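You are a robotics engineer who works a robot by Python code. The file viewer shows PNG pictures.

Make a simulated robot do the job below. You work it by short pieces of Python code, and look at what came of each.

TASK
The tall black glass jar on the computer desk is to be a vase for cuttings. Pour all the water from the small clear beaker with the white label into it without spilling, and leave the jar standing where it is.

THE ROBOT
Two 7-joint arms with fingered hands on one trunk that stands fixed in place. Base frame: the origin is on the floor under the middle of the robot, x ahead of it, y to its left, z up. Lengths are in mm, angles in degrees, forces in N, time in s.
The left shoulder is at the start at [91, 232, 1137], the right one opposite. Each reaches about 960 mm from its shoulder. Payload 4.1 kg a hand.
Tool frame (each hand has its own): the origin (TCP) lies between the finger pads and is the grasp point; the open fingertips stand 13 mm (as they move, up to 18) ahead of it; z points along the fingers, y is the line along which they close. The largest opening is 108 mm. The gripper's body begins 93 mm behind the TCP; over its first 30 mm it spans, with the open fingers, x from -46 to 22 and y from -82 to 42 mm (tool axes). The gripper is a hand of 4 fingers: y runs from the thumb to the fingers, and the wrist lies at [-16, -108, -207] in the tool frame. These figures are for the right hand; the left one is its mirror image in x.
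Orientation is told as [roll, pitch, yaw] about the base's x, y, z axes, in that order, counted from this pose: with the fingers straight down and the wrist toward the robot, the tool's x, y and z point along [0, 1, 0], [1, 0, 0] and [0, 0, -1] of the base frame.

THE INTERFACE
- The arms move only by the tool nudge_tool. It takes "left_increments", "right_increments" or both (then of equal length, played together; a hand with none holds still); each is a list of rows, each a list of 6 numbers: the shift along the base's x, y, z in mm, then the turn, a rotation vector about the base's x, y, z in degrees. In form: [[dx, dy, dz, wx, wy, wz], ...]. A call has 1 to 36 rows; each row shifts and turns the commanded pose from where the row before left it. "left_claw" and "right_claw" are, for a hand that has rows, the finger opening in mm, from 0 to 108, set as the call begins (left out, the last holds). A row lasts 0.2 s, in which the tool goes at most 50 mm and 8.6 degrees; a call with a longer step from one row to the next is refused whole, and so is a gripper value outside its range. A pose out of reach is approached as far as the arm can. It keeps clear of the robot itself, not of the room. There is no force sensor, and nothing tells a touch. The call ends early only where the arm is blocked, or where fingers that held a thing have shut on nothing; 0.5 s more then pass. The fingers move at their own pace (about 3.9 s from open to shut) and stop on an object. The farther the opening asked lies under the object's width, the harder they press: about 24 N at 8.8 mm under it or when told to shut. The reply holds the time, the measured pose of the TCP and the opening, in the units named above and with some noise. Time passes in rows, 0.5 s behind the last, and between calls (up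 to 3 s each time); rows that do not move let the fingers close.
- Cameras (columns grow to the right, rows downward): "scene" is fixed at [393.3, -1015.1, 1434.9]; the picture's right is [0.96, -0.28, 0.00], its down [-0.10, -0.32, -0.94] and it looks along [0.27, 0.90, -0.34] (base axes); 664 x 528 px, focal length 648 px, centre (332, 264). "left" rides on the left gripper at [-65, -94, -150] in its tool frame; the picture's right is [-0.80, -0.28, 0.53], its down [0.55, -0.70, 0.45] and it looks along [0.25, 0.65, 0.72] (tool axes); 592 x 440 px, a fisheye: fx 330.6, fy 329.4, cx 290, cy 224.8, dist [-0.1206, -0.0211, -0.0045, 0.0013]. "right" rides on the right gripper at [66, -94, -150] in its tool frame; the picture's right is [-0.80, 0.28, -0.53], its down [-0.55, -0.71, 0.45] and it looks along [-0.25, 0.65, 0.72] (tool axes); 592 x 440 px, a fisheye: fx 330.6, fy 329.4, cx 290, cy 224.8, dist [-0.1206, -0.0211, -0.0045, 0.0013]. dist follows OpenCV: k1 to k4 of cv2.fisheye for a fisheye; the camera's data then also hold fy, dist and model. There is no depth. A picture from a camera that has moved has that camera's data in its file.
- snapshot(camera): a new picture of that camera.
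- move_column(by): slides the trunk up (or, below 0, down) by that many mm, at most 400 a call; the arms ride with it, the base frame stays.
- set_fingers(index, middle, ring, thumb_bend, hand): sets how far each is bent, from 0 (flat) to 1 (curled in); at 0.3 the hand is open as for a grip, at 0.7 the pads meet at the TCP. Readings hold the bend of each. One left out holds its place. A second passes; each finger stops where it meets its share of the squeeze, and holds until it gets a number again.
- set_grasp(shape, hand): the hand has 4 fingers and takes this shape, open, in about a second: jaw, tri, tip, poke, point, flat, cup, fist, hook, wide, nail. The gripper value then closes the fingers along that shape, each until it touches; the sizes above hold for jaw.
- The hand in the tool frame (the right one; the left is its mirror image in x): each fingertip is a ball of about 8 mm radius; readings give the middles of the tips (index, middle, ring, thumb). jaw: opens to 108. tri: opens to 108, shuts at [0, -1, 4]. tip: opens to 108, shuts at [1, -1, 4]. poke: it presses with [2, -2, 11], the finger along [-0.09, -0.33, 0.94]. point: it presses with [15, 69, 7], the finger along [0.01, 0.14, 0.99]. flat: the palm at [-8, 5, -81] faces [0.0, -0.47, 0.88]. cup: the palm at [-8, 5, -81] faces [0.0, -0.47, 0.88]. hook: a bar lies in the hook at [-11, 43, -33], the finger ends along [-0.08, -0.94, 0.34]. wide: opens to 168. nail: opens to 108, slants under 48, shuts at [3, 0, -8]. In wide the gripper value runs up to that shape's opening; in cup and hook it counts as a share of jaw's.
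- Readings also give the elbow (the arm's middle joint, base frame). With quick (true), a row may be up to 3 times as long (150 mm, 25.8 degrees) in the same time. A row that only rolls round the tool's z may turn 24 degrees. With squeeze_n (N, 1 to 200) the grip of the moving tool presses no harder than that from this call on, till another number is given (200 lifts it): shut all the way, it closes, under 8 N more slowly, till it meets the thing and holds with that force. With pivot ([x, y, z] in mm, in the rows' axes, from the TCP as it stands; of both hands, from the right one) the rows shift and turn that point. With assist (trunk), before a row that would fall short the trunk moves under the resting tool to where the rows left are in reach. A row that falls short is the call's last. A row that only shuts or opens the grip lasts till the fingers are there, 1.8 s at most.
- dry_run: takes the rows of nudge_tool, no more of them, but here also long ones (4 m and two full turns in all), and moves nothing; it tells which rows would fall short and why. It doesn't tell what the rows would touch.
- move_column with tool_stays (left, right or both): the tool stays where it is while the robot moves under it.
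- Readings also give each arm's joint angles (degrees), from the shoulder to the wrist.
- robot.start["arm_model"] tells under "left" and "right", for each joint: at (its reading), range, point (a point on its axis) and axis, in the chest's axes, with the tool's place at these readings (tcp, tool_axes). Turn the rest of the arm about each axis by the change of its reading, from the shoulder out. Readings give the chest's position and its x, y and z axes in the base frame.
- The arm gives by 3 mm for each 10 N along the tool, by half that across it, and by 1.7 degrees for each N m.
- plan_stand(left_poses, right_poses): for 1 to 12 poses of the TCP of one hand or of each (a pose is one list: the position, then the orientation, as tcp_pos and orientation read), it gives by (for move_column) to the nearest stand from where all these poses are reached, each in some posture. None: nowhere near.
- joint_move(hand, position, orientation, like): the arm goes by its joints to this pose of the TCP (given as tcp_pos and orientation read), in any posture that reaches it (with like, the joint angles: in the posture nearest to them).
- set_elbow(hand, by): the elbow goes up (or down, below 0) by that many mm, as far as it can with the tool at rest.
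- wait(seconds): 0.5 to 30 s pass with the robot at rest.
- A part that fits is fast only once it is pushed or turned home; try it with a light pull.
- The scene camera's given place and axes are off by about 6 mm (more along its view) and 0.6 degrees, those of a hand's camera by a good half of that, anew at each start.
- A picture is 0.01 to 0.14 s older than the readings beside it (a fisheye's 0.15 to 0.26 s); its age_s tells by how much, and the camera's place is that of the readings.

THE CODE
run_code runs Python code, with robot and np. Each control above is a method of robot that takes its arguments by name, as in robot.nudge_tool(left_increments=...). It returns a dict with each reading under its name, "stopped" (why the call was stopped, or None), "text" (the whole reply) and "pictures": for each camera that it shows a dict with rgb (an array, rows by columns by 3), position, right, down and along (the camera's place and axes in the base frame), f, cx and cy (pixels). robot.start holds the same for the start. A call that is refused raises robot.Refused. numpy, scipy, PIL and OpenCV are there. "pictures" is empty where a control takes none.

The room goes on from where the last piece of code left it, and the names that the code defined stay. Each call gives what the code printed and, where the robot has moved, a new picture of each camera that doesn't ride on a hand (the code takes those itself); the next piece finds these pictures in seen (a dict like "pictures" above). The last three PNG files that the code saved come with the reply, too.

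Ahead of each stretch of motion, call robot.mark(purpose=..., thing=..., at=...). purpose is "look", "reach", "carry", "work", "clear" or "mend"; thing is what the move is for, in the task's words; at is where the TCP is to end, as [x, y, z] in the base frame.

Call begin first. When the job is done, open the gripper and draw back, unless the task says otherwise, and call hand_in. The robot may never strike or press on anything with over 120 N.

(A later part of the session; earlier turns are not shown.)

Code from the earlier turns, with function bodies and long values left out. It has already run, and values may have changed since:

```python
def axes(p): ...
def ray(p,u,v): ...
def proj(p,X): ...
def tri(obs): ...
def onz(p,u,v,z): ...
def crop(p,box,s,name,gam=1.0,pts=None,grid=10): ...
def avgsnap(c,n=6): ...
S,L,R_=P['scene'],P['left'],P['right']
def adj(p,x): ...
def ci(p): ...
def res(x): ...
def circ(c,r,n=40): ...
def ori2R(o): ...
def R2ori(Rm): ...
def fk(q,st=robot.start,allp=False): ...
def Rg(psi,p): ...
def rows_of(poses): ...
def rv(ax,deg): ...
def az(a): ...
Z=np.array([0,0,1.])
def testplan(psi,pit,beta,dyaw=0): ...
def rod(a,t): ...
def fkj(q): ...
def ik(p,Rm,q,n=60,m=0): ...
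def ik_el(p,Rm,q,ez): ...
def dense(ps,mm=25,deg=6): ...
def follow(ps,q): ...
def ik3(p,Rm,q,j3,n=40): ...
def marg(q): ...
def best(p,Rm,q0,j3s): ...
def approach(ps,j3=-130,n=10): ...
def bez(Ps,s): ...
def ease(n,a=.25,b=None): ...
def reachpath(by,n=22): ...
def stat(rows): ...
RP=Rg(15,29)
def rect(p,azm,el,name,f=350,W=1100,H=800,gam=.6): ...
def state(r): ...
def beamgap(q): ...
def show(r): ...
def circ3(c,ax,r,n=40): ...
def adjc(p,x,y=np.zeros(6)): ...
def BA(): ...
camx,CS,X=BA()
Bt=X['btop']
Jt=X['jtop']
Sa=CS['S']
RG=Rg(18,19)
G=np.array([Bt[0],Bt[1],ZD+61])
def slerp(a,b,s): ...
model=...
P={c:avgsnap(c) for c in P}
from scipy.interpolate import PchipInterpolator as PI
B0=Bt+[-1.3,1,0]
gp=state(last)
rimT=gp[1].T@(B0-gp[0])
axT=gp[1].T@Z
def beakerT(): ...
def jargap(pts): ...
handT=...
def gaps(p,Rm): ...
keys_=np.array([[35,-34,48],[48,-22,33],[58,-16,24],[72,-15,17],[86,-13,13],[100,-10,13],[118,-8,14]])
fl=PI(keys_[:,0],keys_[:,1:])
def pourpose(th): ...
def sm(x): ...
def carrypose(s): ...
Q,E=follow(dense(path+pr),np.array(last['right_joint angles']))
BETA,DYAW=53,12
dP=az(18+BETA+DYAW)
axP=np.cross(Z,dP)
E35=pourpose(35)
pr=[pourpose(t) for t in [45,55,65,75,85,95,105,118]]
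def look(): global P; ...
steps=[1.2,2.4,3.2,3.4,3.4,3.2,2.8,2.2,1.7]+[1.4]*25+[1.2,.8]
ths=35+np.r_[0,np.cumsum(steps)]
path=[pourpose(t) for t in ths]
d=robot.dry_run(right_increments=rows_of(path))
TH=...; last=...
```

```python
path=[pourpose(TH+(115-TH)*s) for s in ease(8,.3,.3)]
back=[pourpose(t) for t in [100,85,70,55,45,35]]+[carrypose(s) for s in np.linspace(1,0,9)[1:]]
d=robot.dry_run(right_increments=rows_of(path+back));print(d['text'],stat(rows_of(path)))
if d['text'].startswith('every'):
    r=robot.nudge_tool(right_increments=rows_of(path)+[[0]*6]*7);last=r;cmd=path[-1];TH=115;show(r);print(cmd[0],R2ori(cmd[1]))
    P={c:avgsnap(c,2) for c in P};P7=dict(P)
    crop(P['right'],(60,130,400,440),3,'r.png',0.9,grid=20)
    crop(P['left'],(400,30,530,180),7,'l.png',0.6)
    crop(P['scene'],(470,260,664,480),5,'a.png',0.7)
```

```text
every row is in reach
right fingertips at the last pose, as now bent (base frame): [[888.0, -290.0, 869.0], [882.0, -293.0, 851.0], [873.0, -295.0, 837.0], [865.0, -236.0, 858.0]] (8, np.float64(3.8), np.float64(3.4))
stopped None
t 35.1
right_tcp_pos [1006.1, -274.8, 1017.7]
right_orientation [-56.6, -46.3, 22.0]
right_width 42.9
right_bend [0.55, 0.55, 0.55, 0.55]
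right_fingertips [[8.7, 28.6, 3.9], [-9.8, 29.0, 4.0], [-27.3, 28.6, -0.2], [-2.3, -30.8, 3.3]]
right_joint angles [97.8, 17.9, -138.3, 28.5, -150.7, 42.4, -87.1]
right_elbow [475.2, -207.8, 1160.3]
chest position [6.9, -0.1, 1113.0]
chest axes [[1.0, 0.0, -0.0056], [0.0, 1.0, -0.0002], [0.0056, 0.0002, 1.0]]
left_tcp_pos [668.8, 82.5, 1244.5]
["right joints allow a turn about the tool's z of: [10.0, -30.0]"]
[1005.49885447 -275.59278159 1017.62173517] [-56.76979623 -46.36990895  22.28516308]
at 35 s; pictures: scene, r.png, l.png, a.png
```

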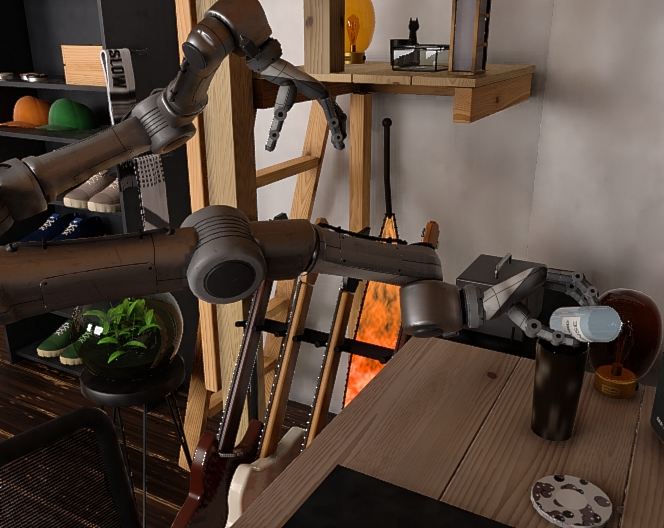

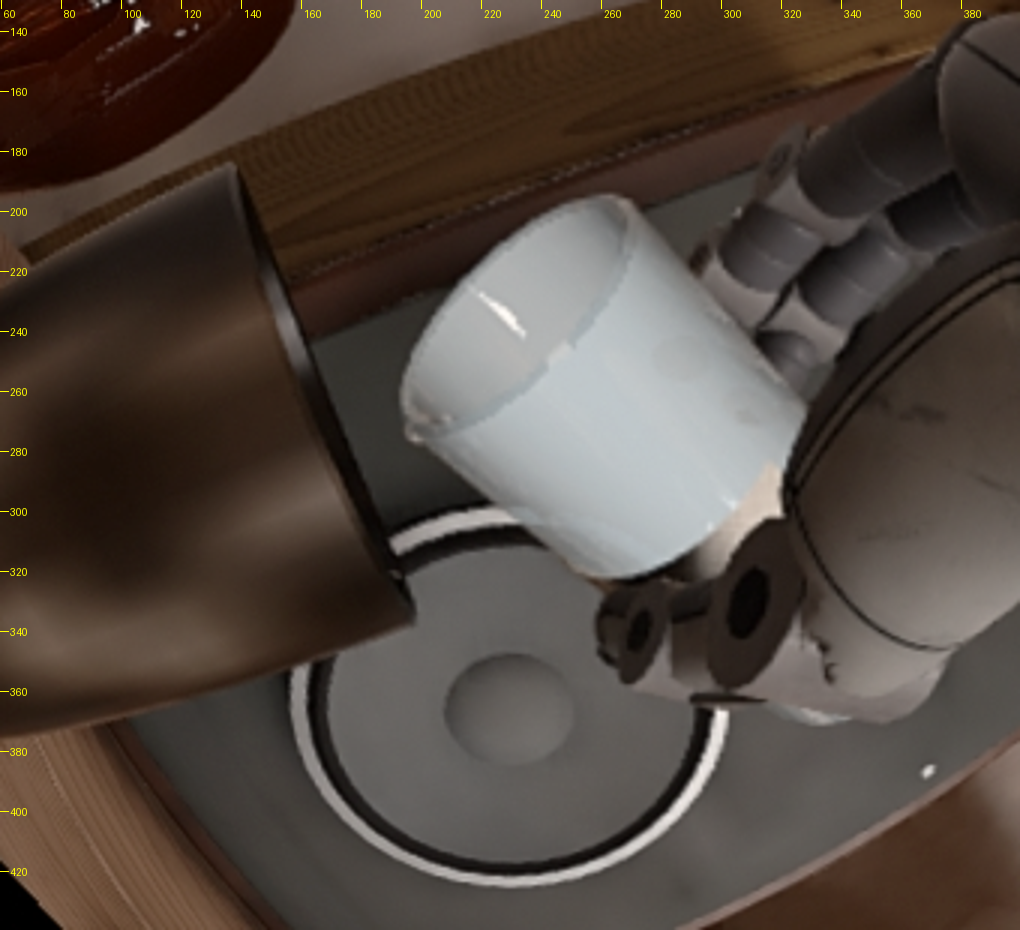

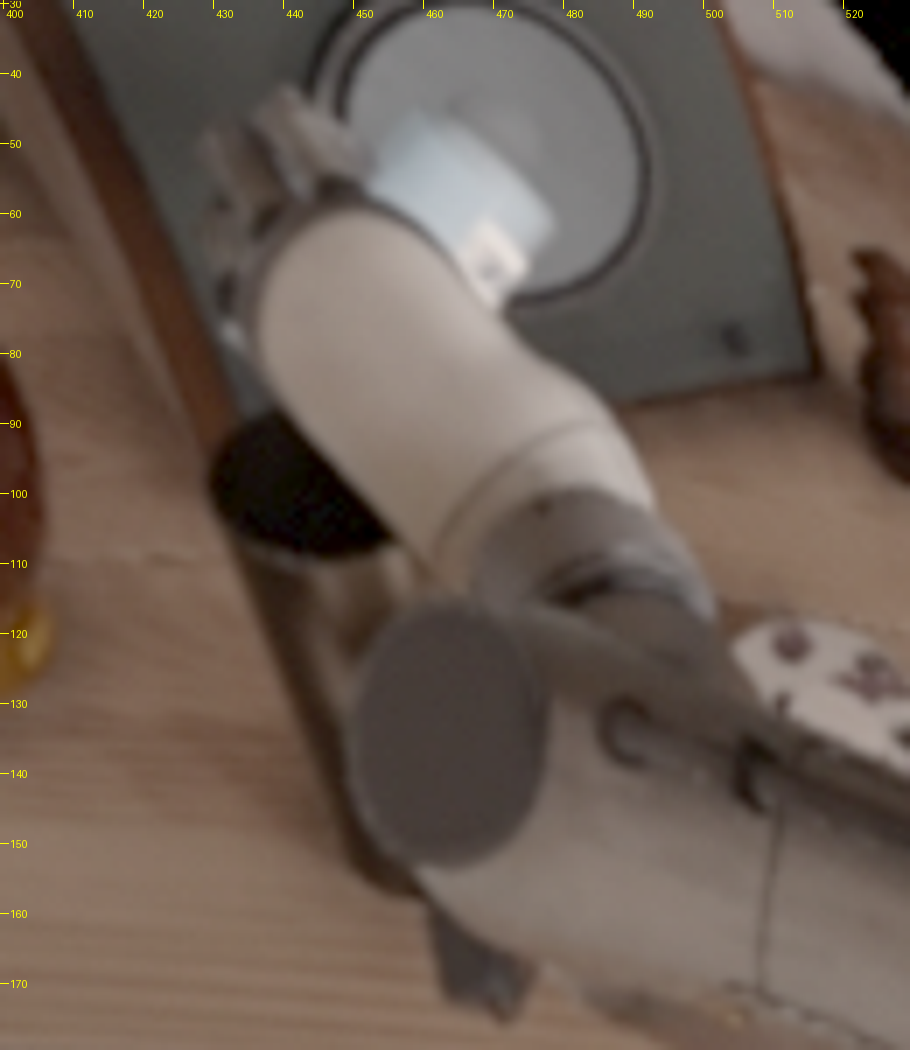

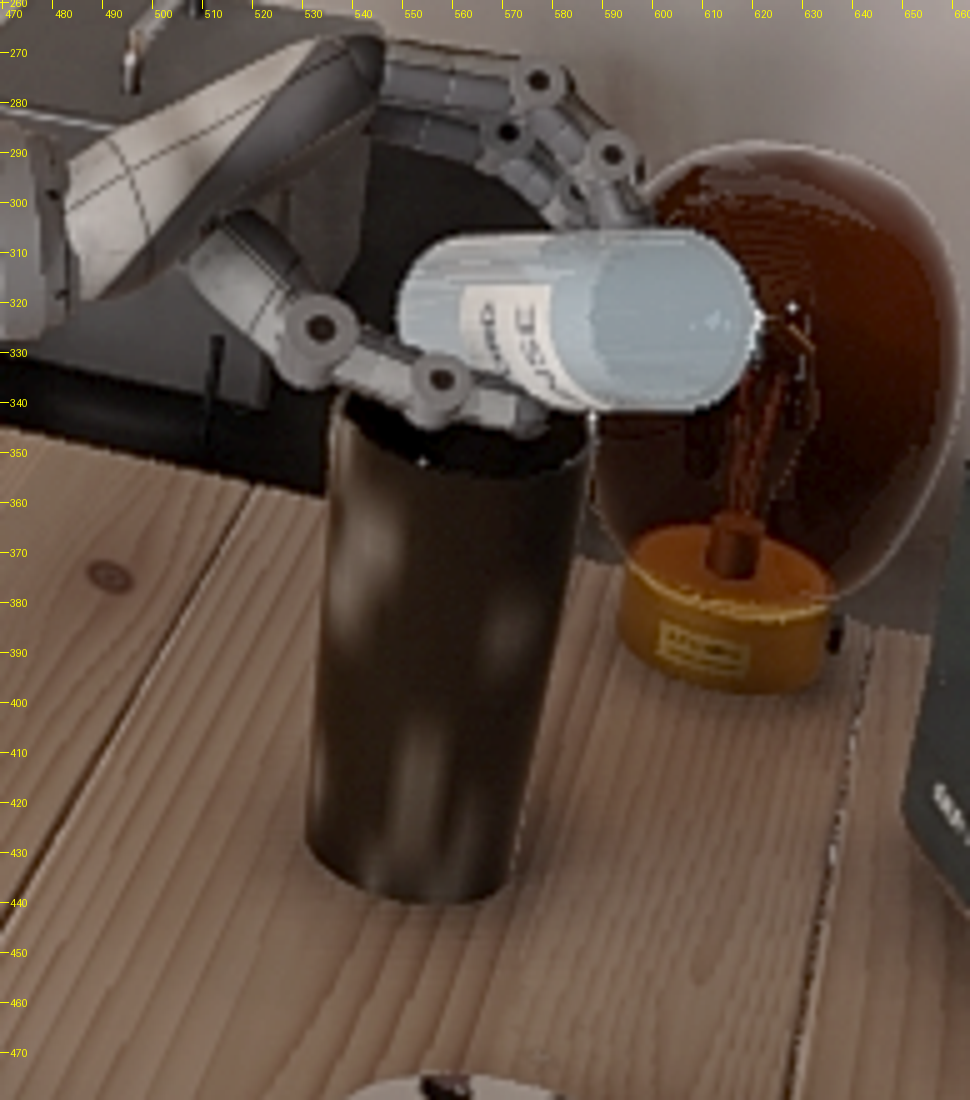

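```python
ths=115-80*ease(13,.35,1e-6)
path=[]
for t in ths:
    p,Rm=pourpose(t);path.append((p+Z*7*np.sin(np.pi*(115-t)/80),Rm))
for s in ease(22,1e-6,.6)[1:]:
    p,Rm=carrypose(1-s);path.append((p-Z*.7*s,Rm))
d=robot.dry_run(right_increments=rows_of(path));print(d['text'],stat(rows_of(path)),min(min(gaps(*p)) for p in path))
if d['text'].startswith('every') and stat(rows_of(path))[2]<8.6:
    robot.mark(purpose='carry',thing='small clear beaker with the white label',at=[float(v) for v in G.round()])
    r=robot.nudge_tool(right_increments=rows_of(path));last=r;cmd=path[-1];show(r);print(cmd[0],R2ori(cmd[1]))
    P={c:avgsnap(c,3) for c in P}
    crop(P['right'],(50,150,400,400),3,'r.png',0.8,proj(adjc(P['right'],camx[2]),model),grid=20)
    crop(P['left'],(410,70,560,210),7,'l.png',0.6)
    crop(P['scene'],(420,320,605,480),6,'a.png',0.6,proj(Sa,model))
```

```text
every row is in reach
right fingertips at the last pose, as now bent (base frame): [[888.0, -290.0, 869.0], [882.0, -293.0, 851.0], [873.0, -295.0, 836.0], [865.0, -236.0, 858.0]] (35, np.float64(18.0), np.float64(7.4)) 12.0
stopped None
t 43.4
right_tcp_pos [870.7, -265.6, 861.8]
right_orientation [70.9, 0.2, -71.8]
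right_width 42.9
right_bend [0.55, 0.55, 0.55, 0.55]
right_fingertips [[8.7, 28.6, 3.9], [-9.8, 29.0, 4.0], [-27.3, 28.6, -0.2], [-2.3, -30.8, 3.3]]
right_joint angles [89.1, 42.2, -112.8, 76.6, -164.0, 60.8, 21.2]
right_elbow [454.0, -370.1, 1152.6]
chest position [4.6, -0.8, 1110.8]
chest axes [[1.0, 0.0, -0.005], [0.0, 1.0, 0.0003], [0.005, -0.0003, 1.0]]
left_tcp_pos [668.6, 82.5, 1245.3]
["right joints allow a turn about the tool's z of: [320.0, -20.0]"]
[ 872.3073649  -266.21036977  861.84778805] [ 71.   0. -72.]
at 43 s; pictures: scene, r.png, l.png, a.png
```

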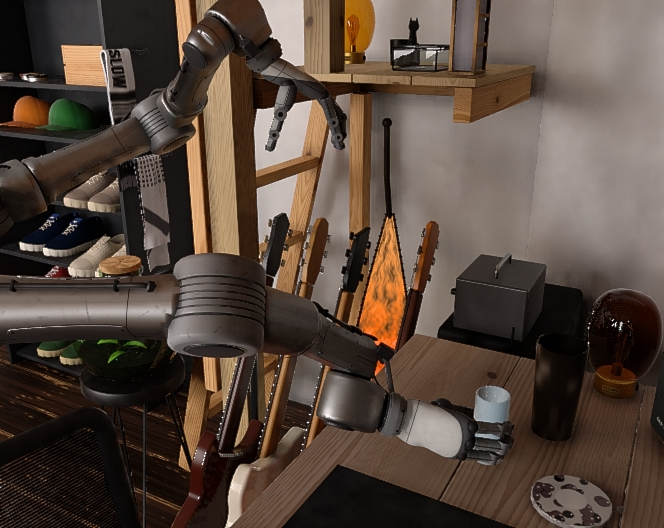

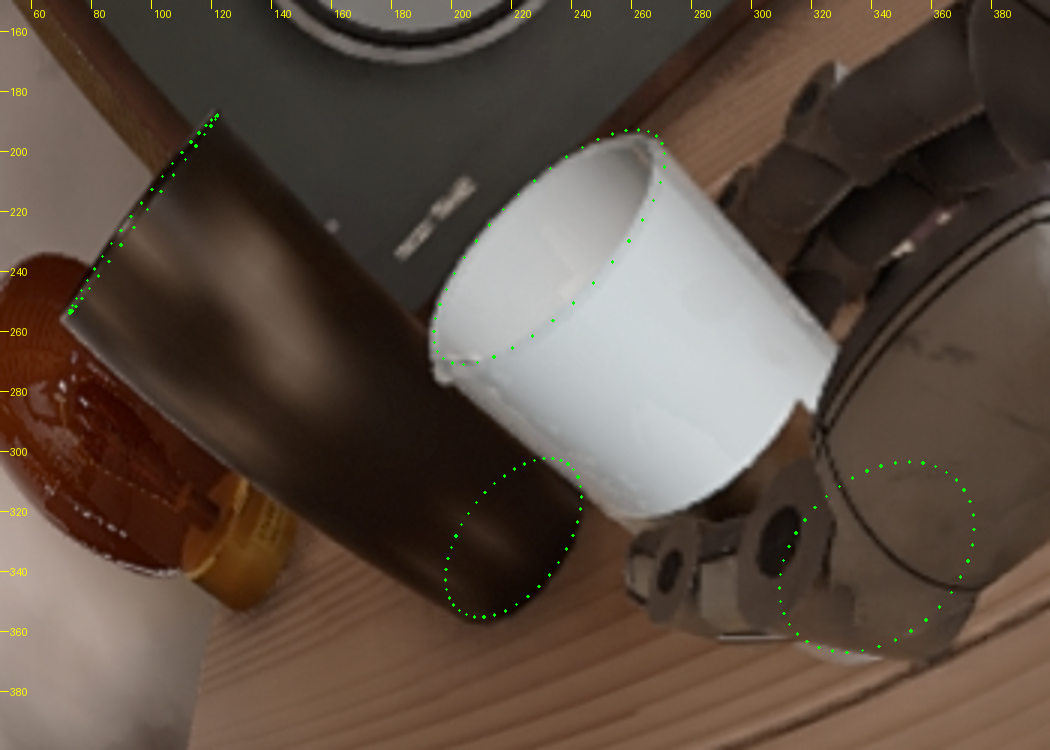

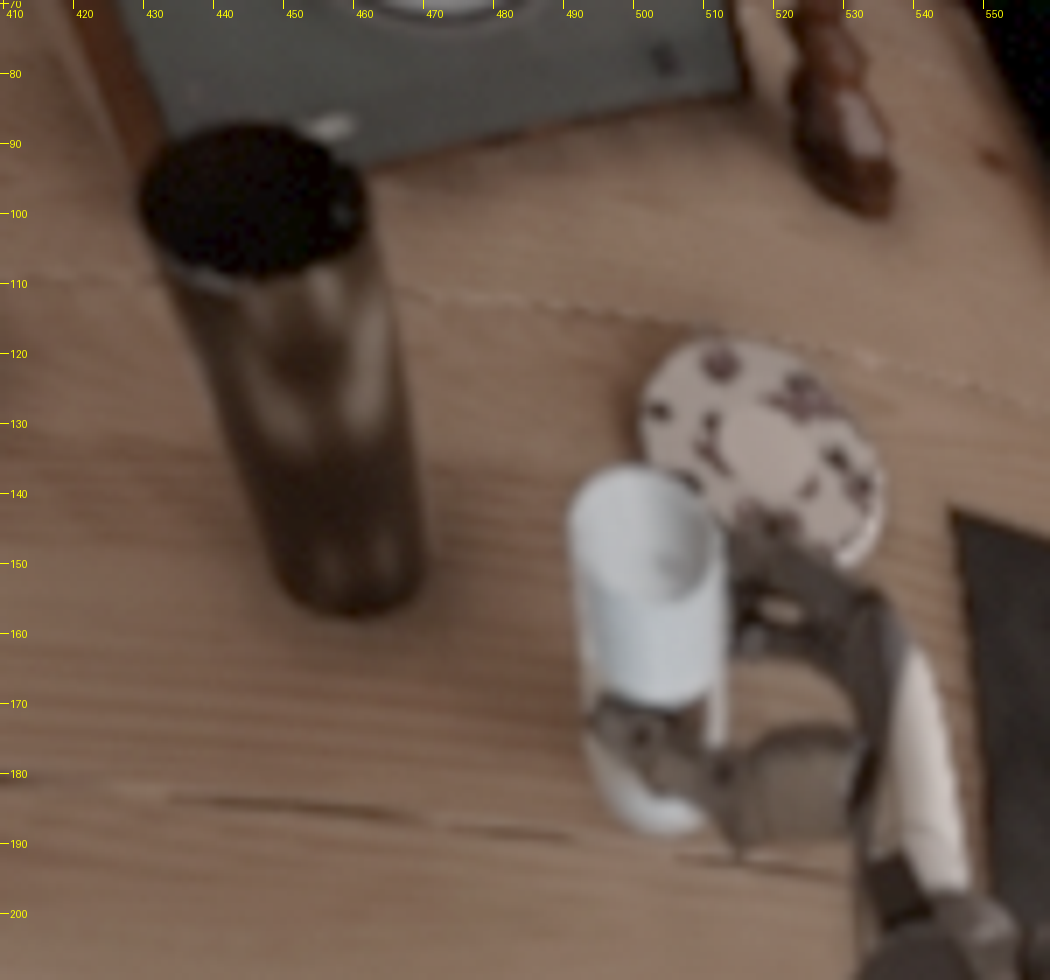

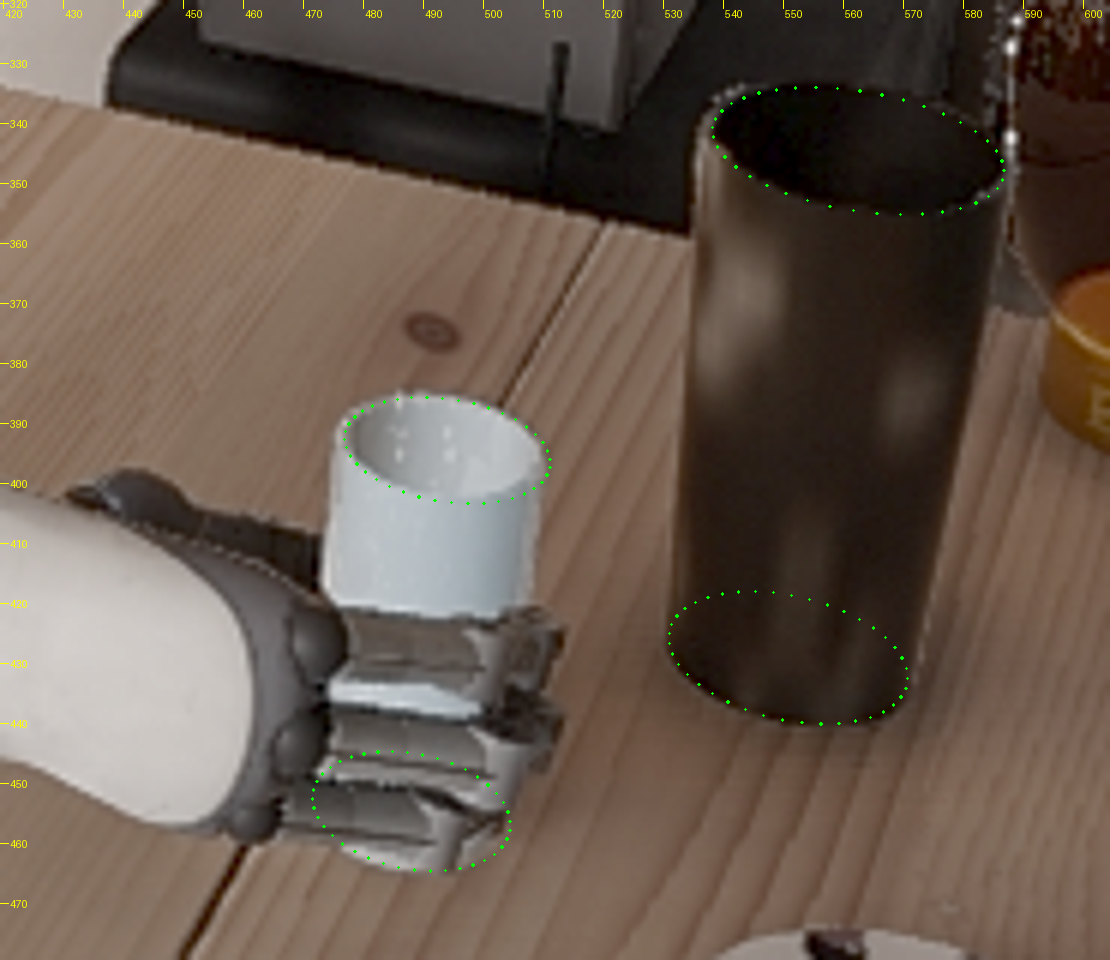

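```python
END=np.array([735,-303,975.])
path=[(bez([cmd[0],cmd[0]-55*RG[:,2],END+[40,10,-45],END],s),slerp(RG,RP,s)) for s in ease(10,.35,.3)]
d=robot.dry_run(right_increments=rows_of(path));print(d['text'],stat(rows_of(path)))
if d['text'].startswith('every'):
    robot.mark(purpose='clear',thing='small clear beaker with the white label',at=END.tolist())
    r=robot.nudge_tool(right_increments=[[0]*6],right_claw=85);print(r['right_width'])
    if r['right_width']>75:
        r=robot.nudge_tool(right_increments=rows_of(path),right_claw=108)
    last=r;show(r)
    P={c:avgsnap(c,5) for c in P}
    crop(P['right'],(30,200,360,440),4,'r.png',0.8,grid=20)
    crop(P['left'],(380,60,560,210),6,'l.png',0.6)
    both=np.hstack([S['rgb'][315:528,455:664],P['scene']['rgb'][315:528,455:664]])
    crop(both,(0,0,418,213),4,'a.png',0.7,grid=0)
```

```text
every row is in reach
right fingertips at the last pose, as now bent (base frame): [[750.0, -327.0, 981.0], [742.0, -331.0, 964.0], [730.0, -333.0, 951.0], [729.0, -272.0, 971.0]] (10, np.float64(28.2), np.float64(1.5))
84.5
stopped None
t 47.5
right_tcp_pos [734.5, -303.9, 974.9]
right_orientation [61.2, 0.0, -74.9]
right_width 103.6
right_bend [0.3, 0.3, 0.3, 0.32]
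right_fingertips [[7.6, 62.0, 2.9], [-8.4, 62.1, 4.3], [-27.2, 61.9, 1.2], [-7.7, -59.9, 1.5]]
right_joint angles [107.7, 62.3, -117.3, 110.2, -147.6, 72.0, 10.3]
right_elbow [372.5, -448.4, 1284.6]
chest position [5.2, -0.4, 1113.2]
chest axes [[1.0, 0.0, -0.0046], [0.0, 1.0, 0.0007], [0.0046, -0.0007, 1.0]]
left_tcp_pos [668.8, 82.1, 1245.3]
["right joints allow a turn about the tool's z of: [340.0, -20.0]"]
at 48 s; pictures: scene, r.png, l.png, a.png
```

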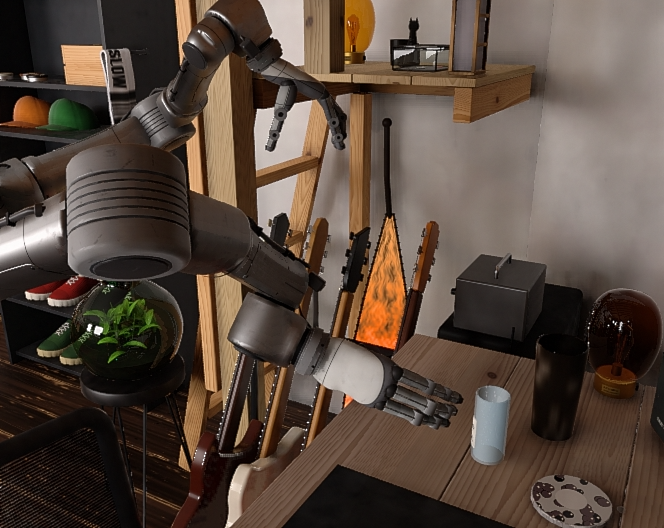

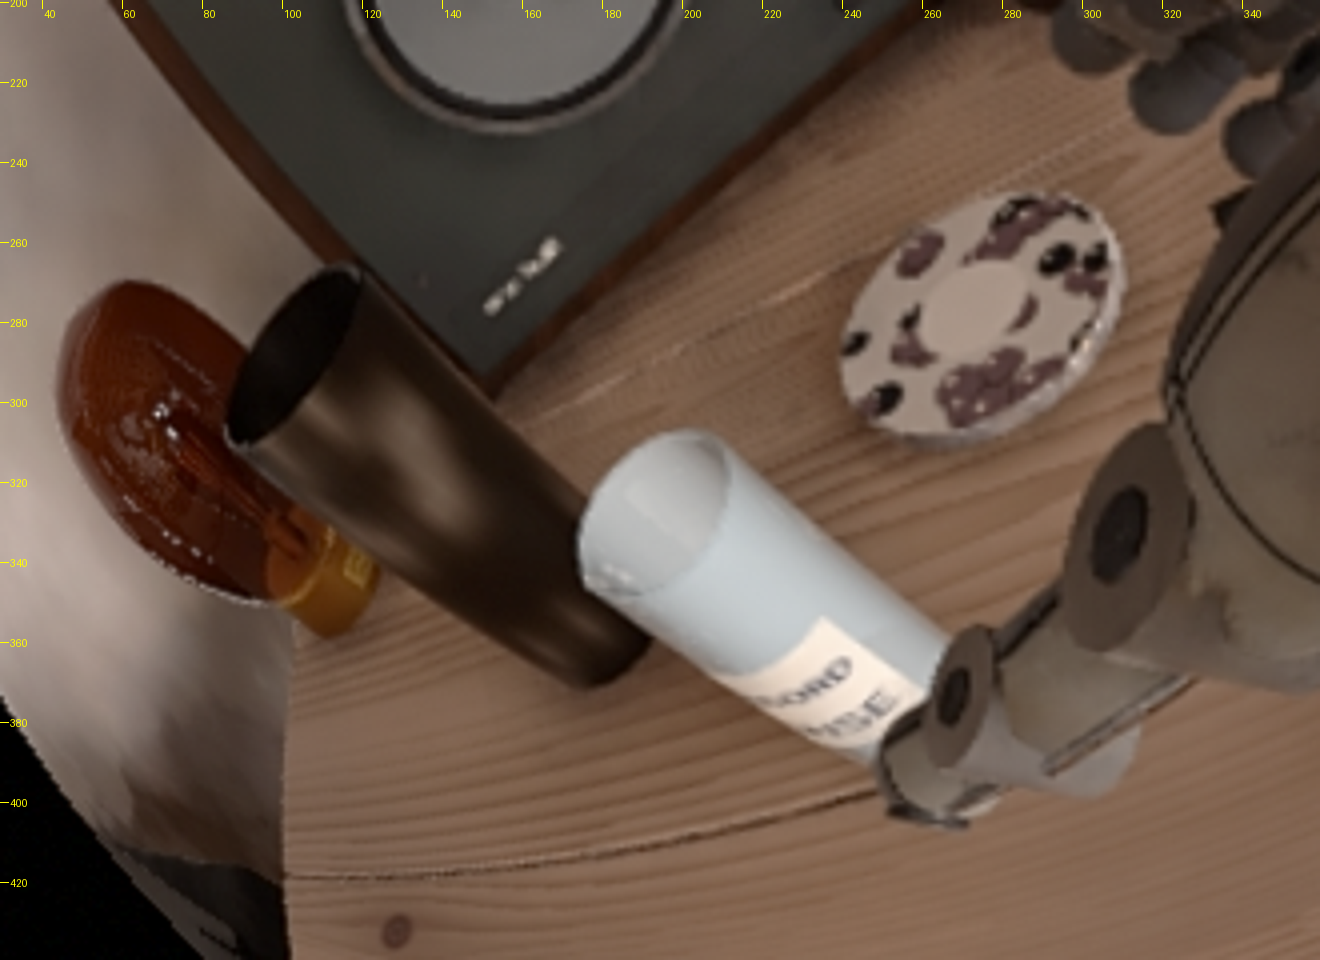

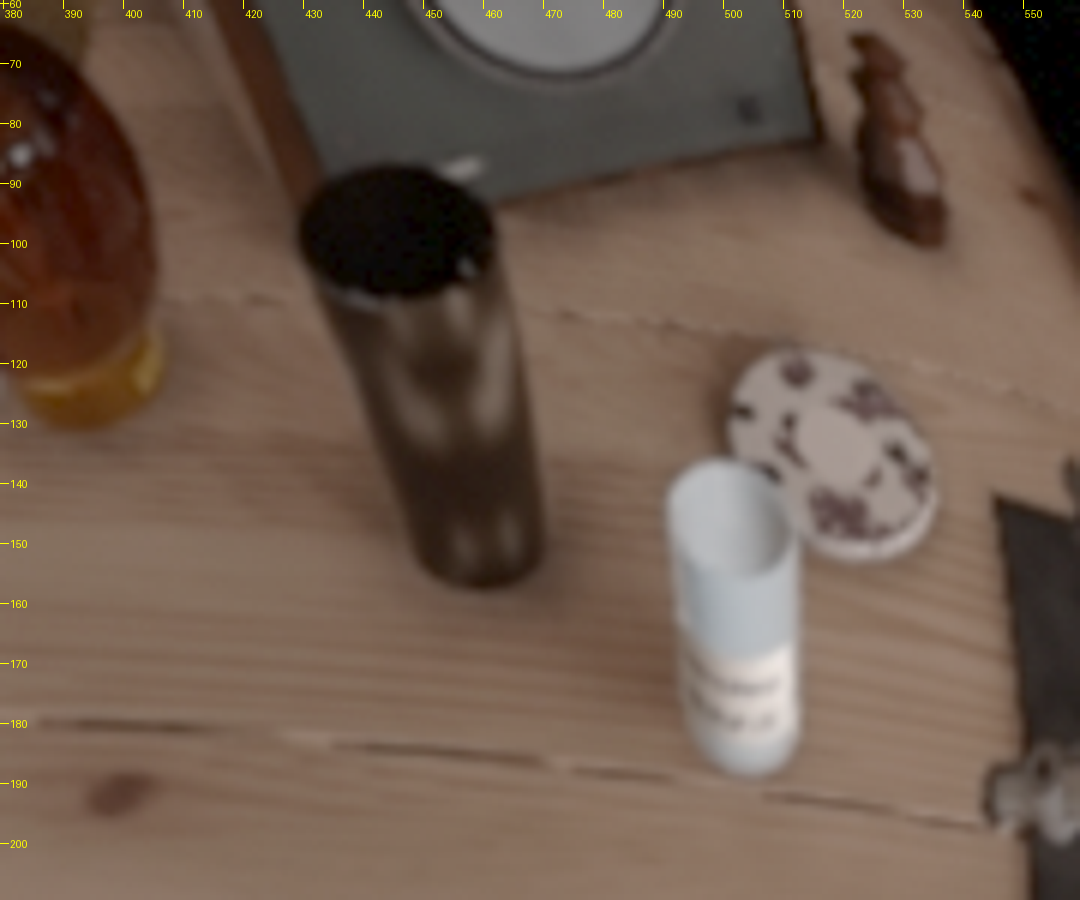

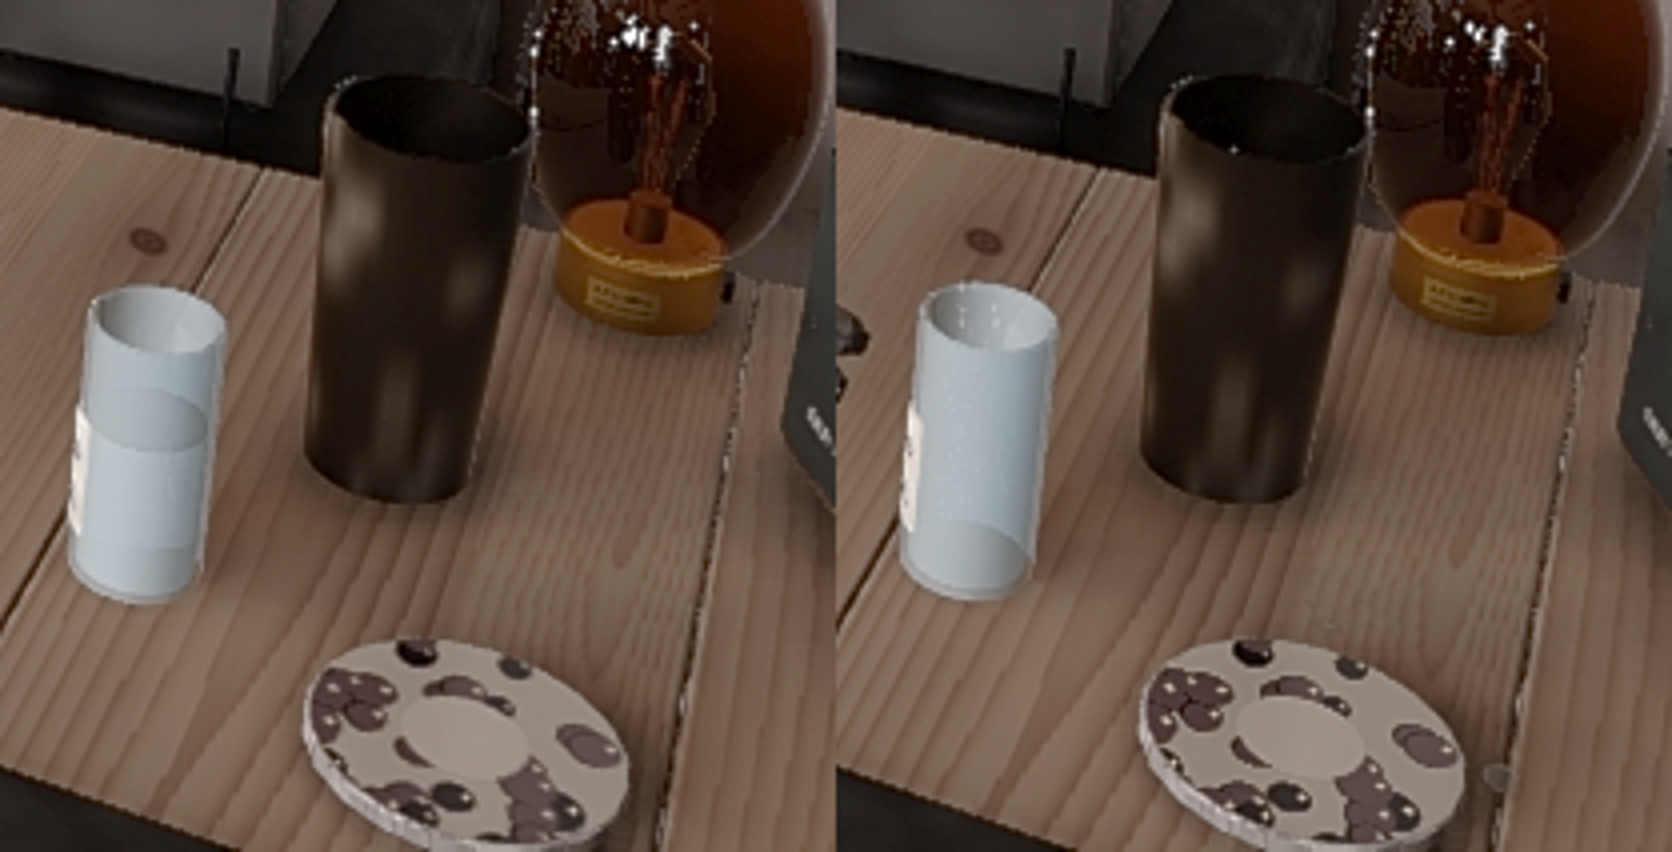

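Request:
hand_in()

```text
Handed in.
```

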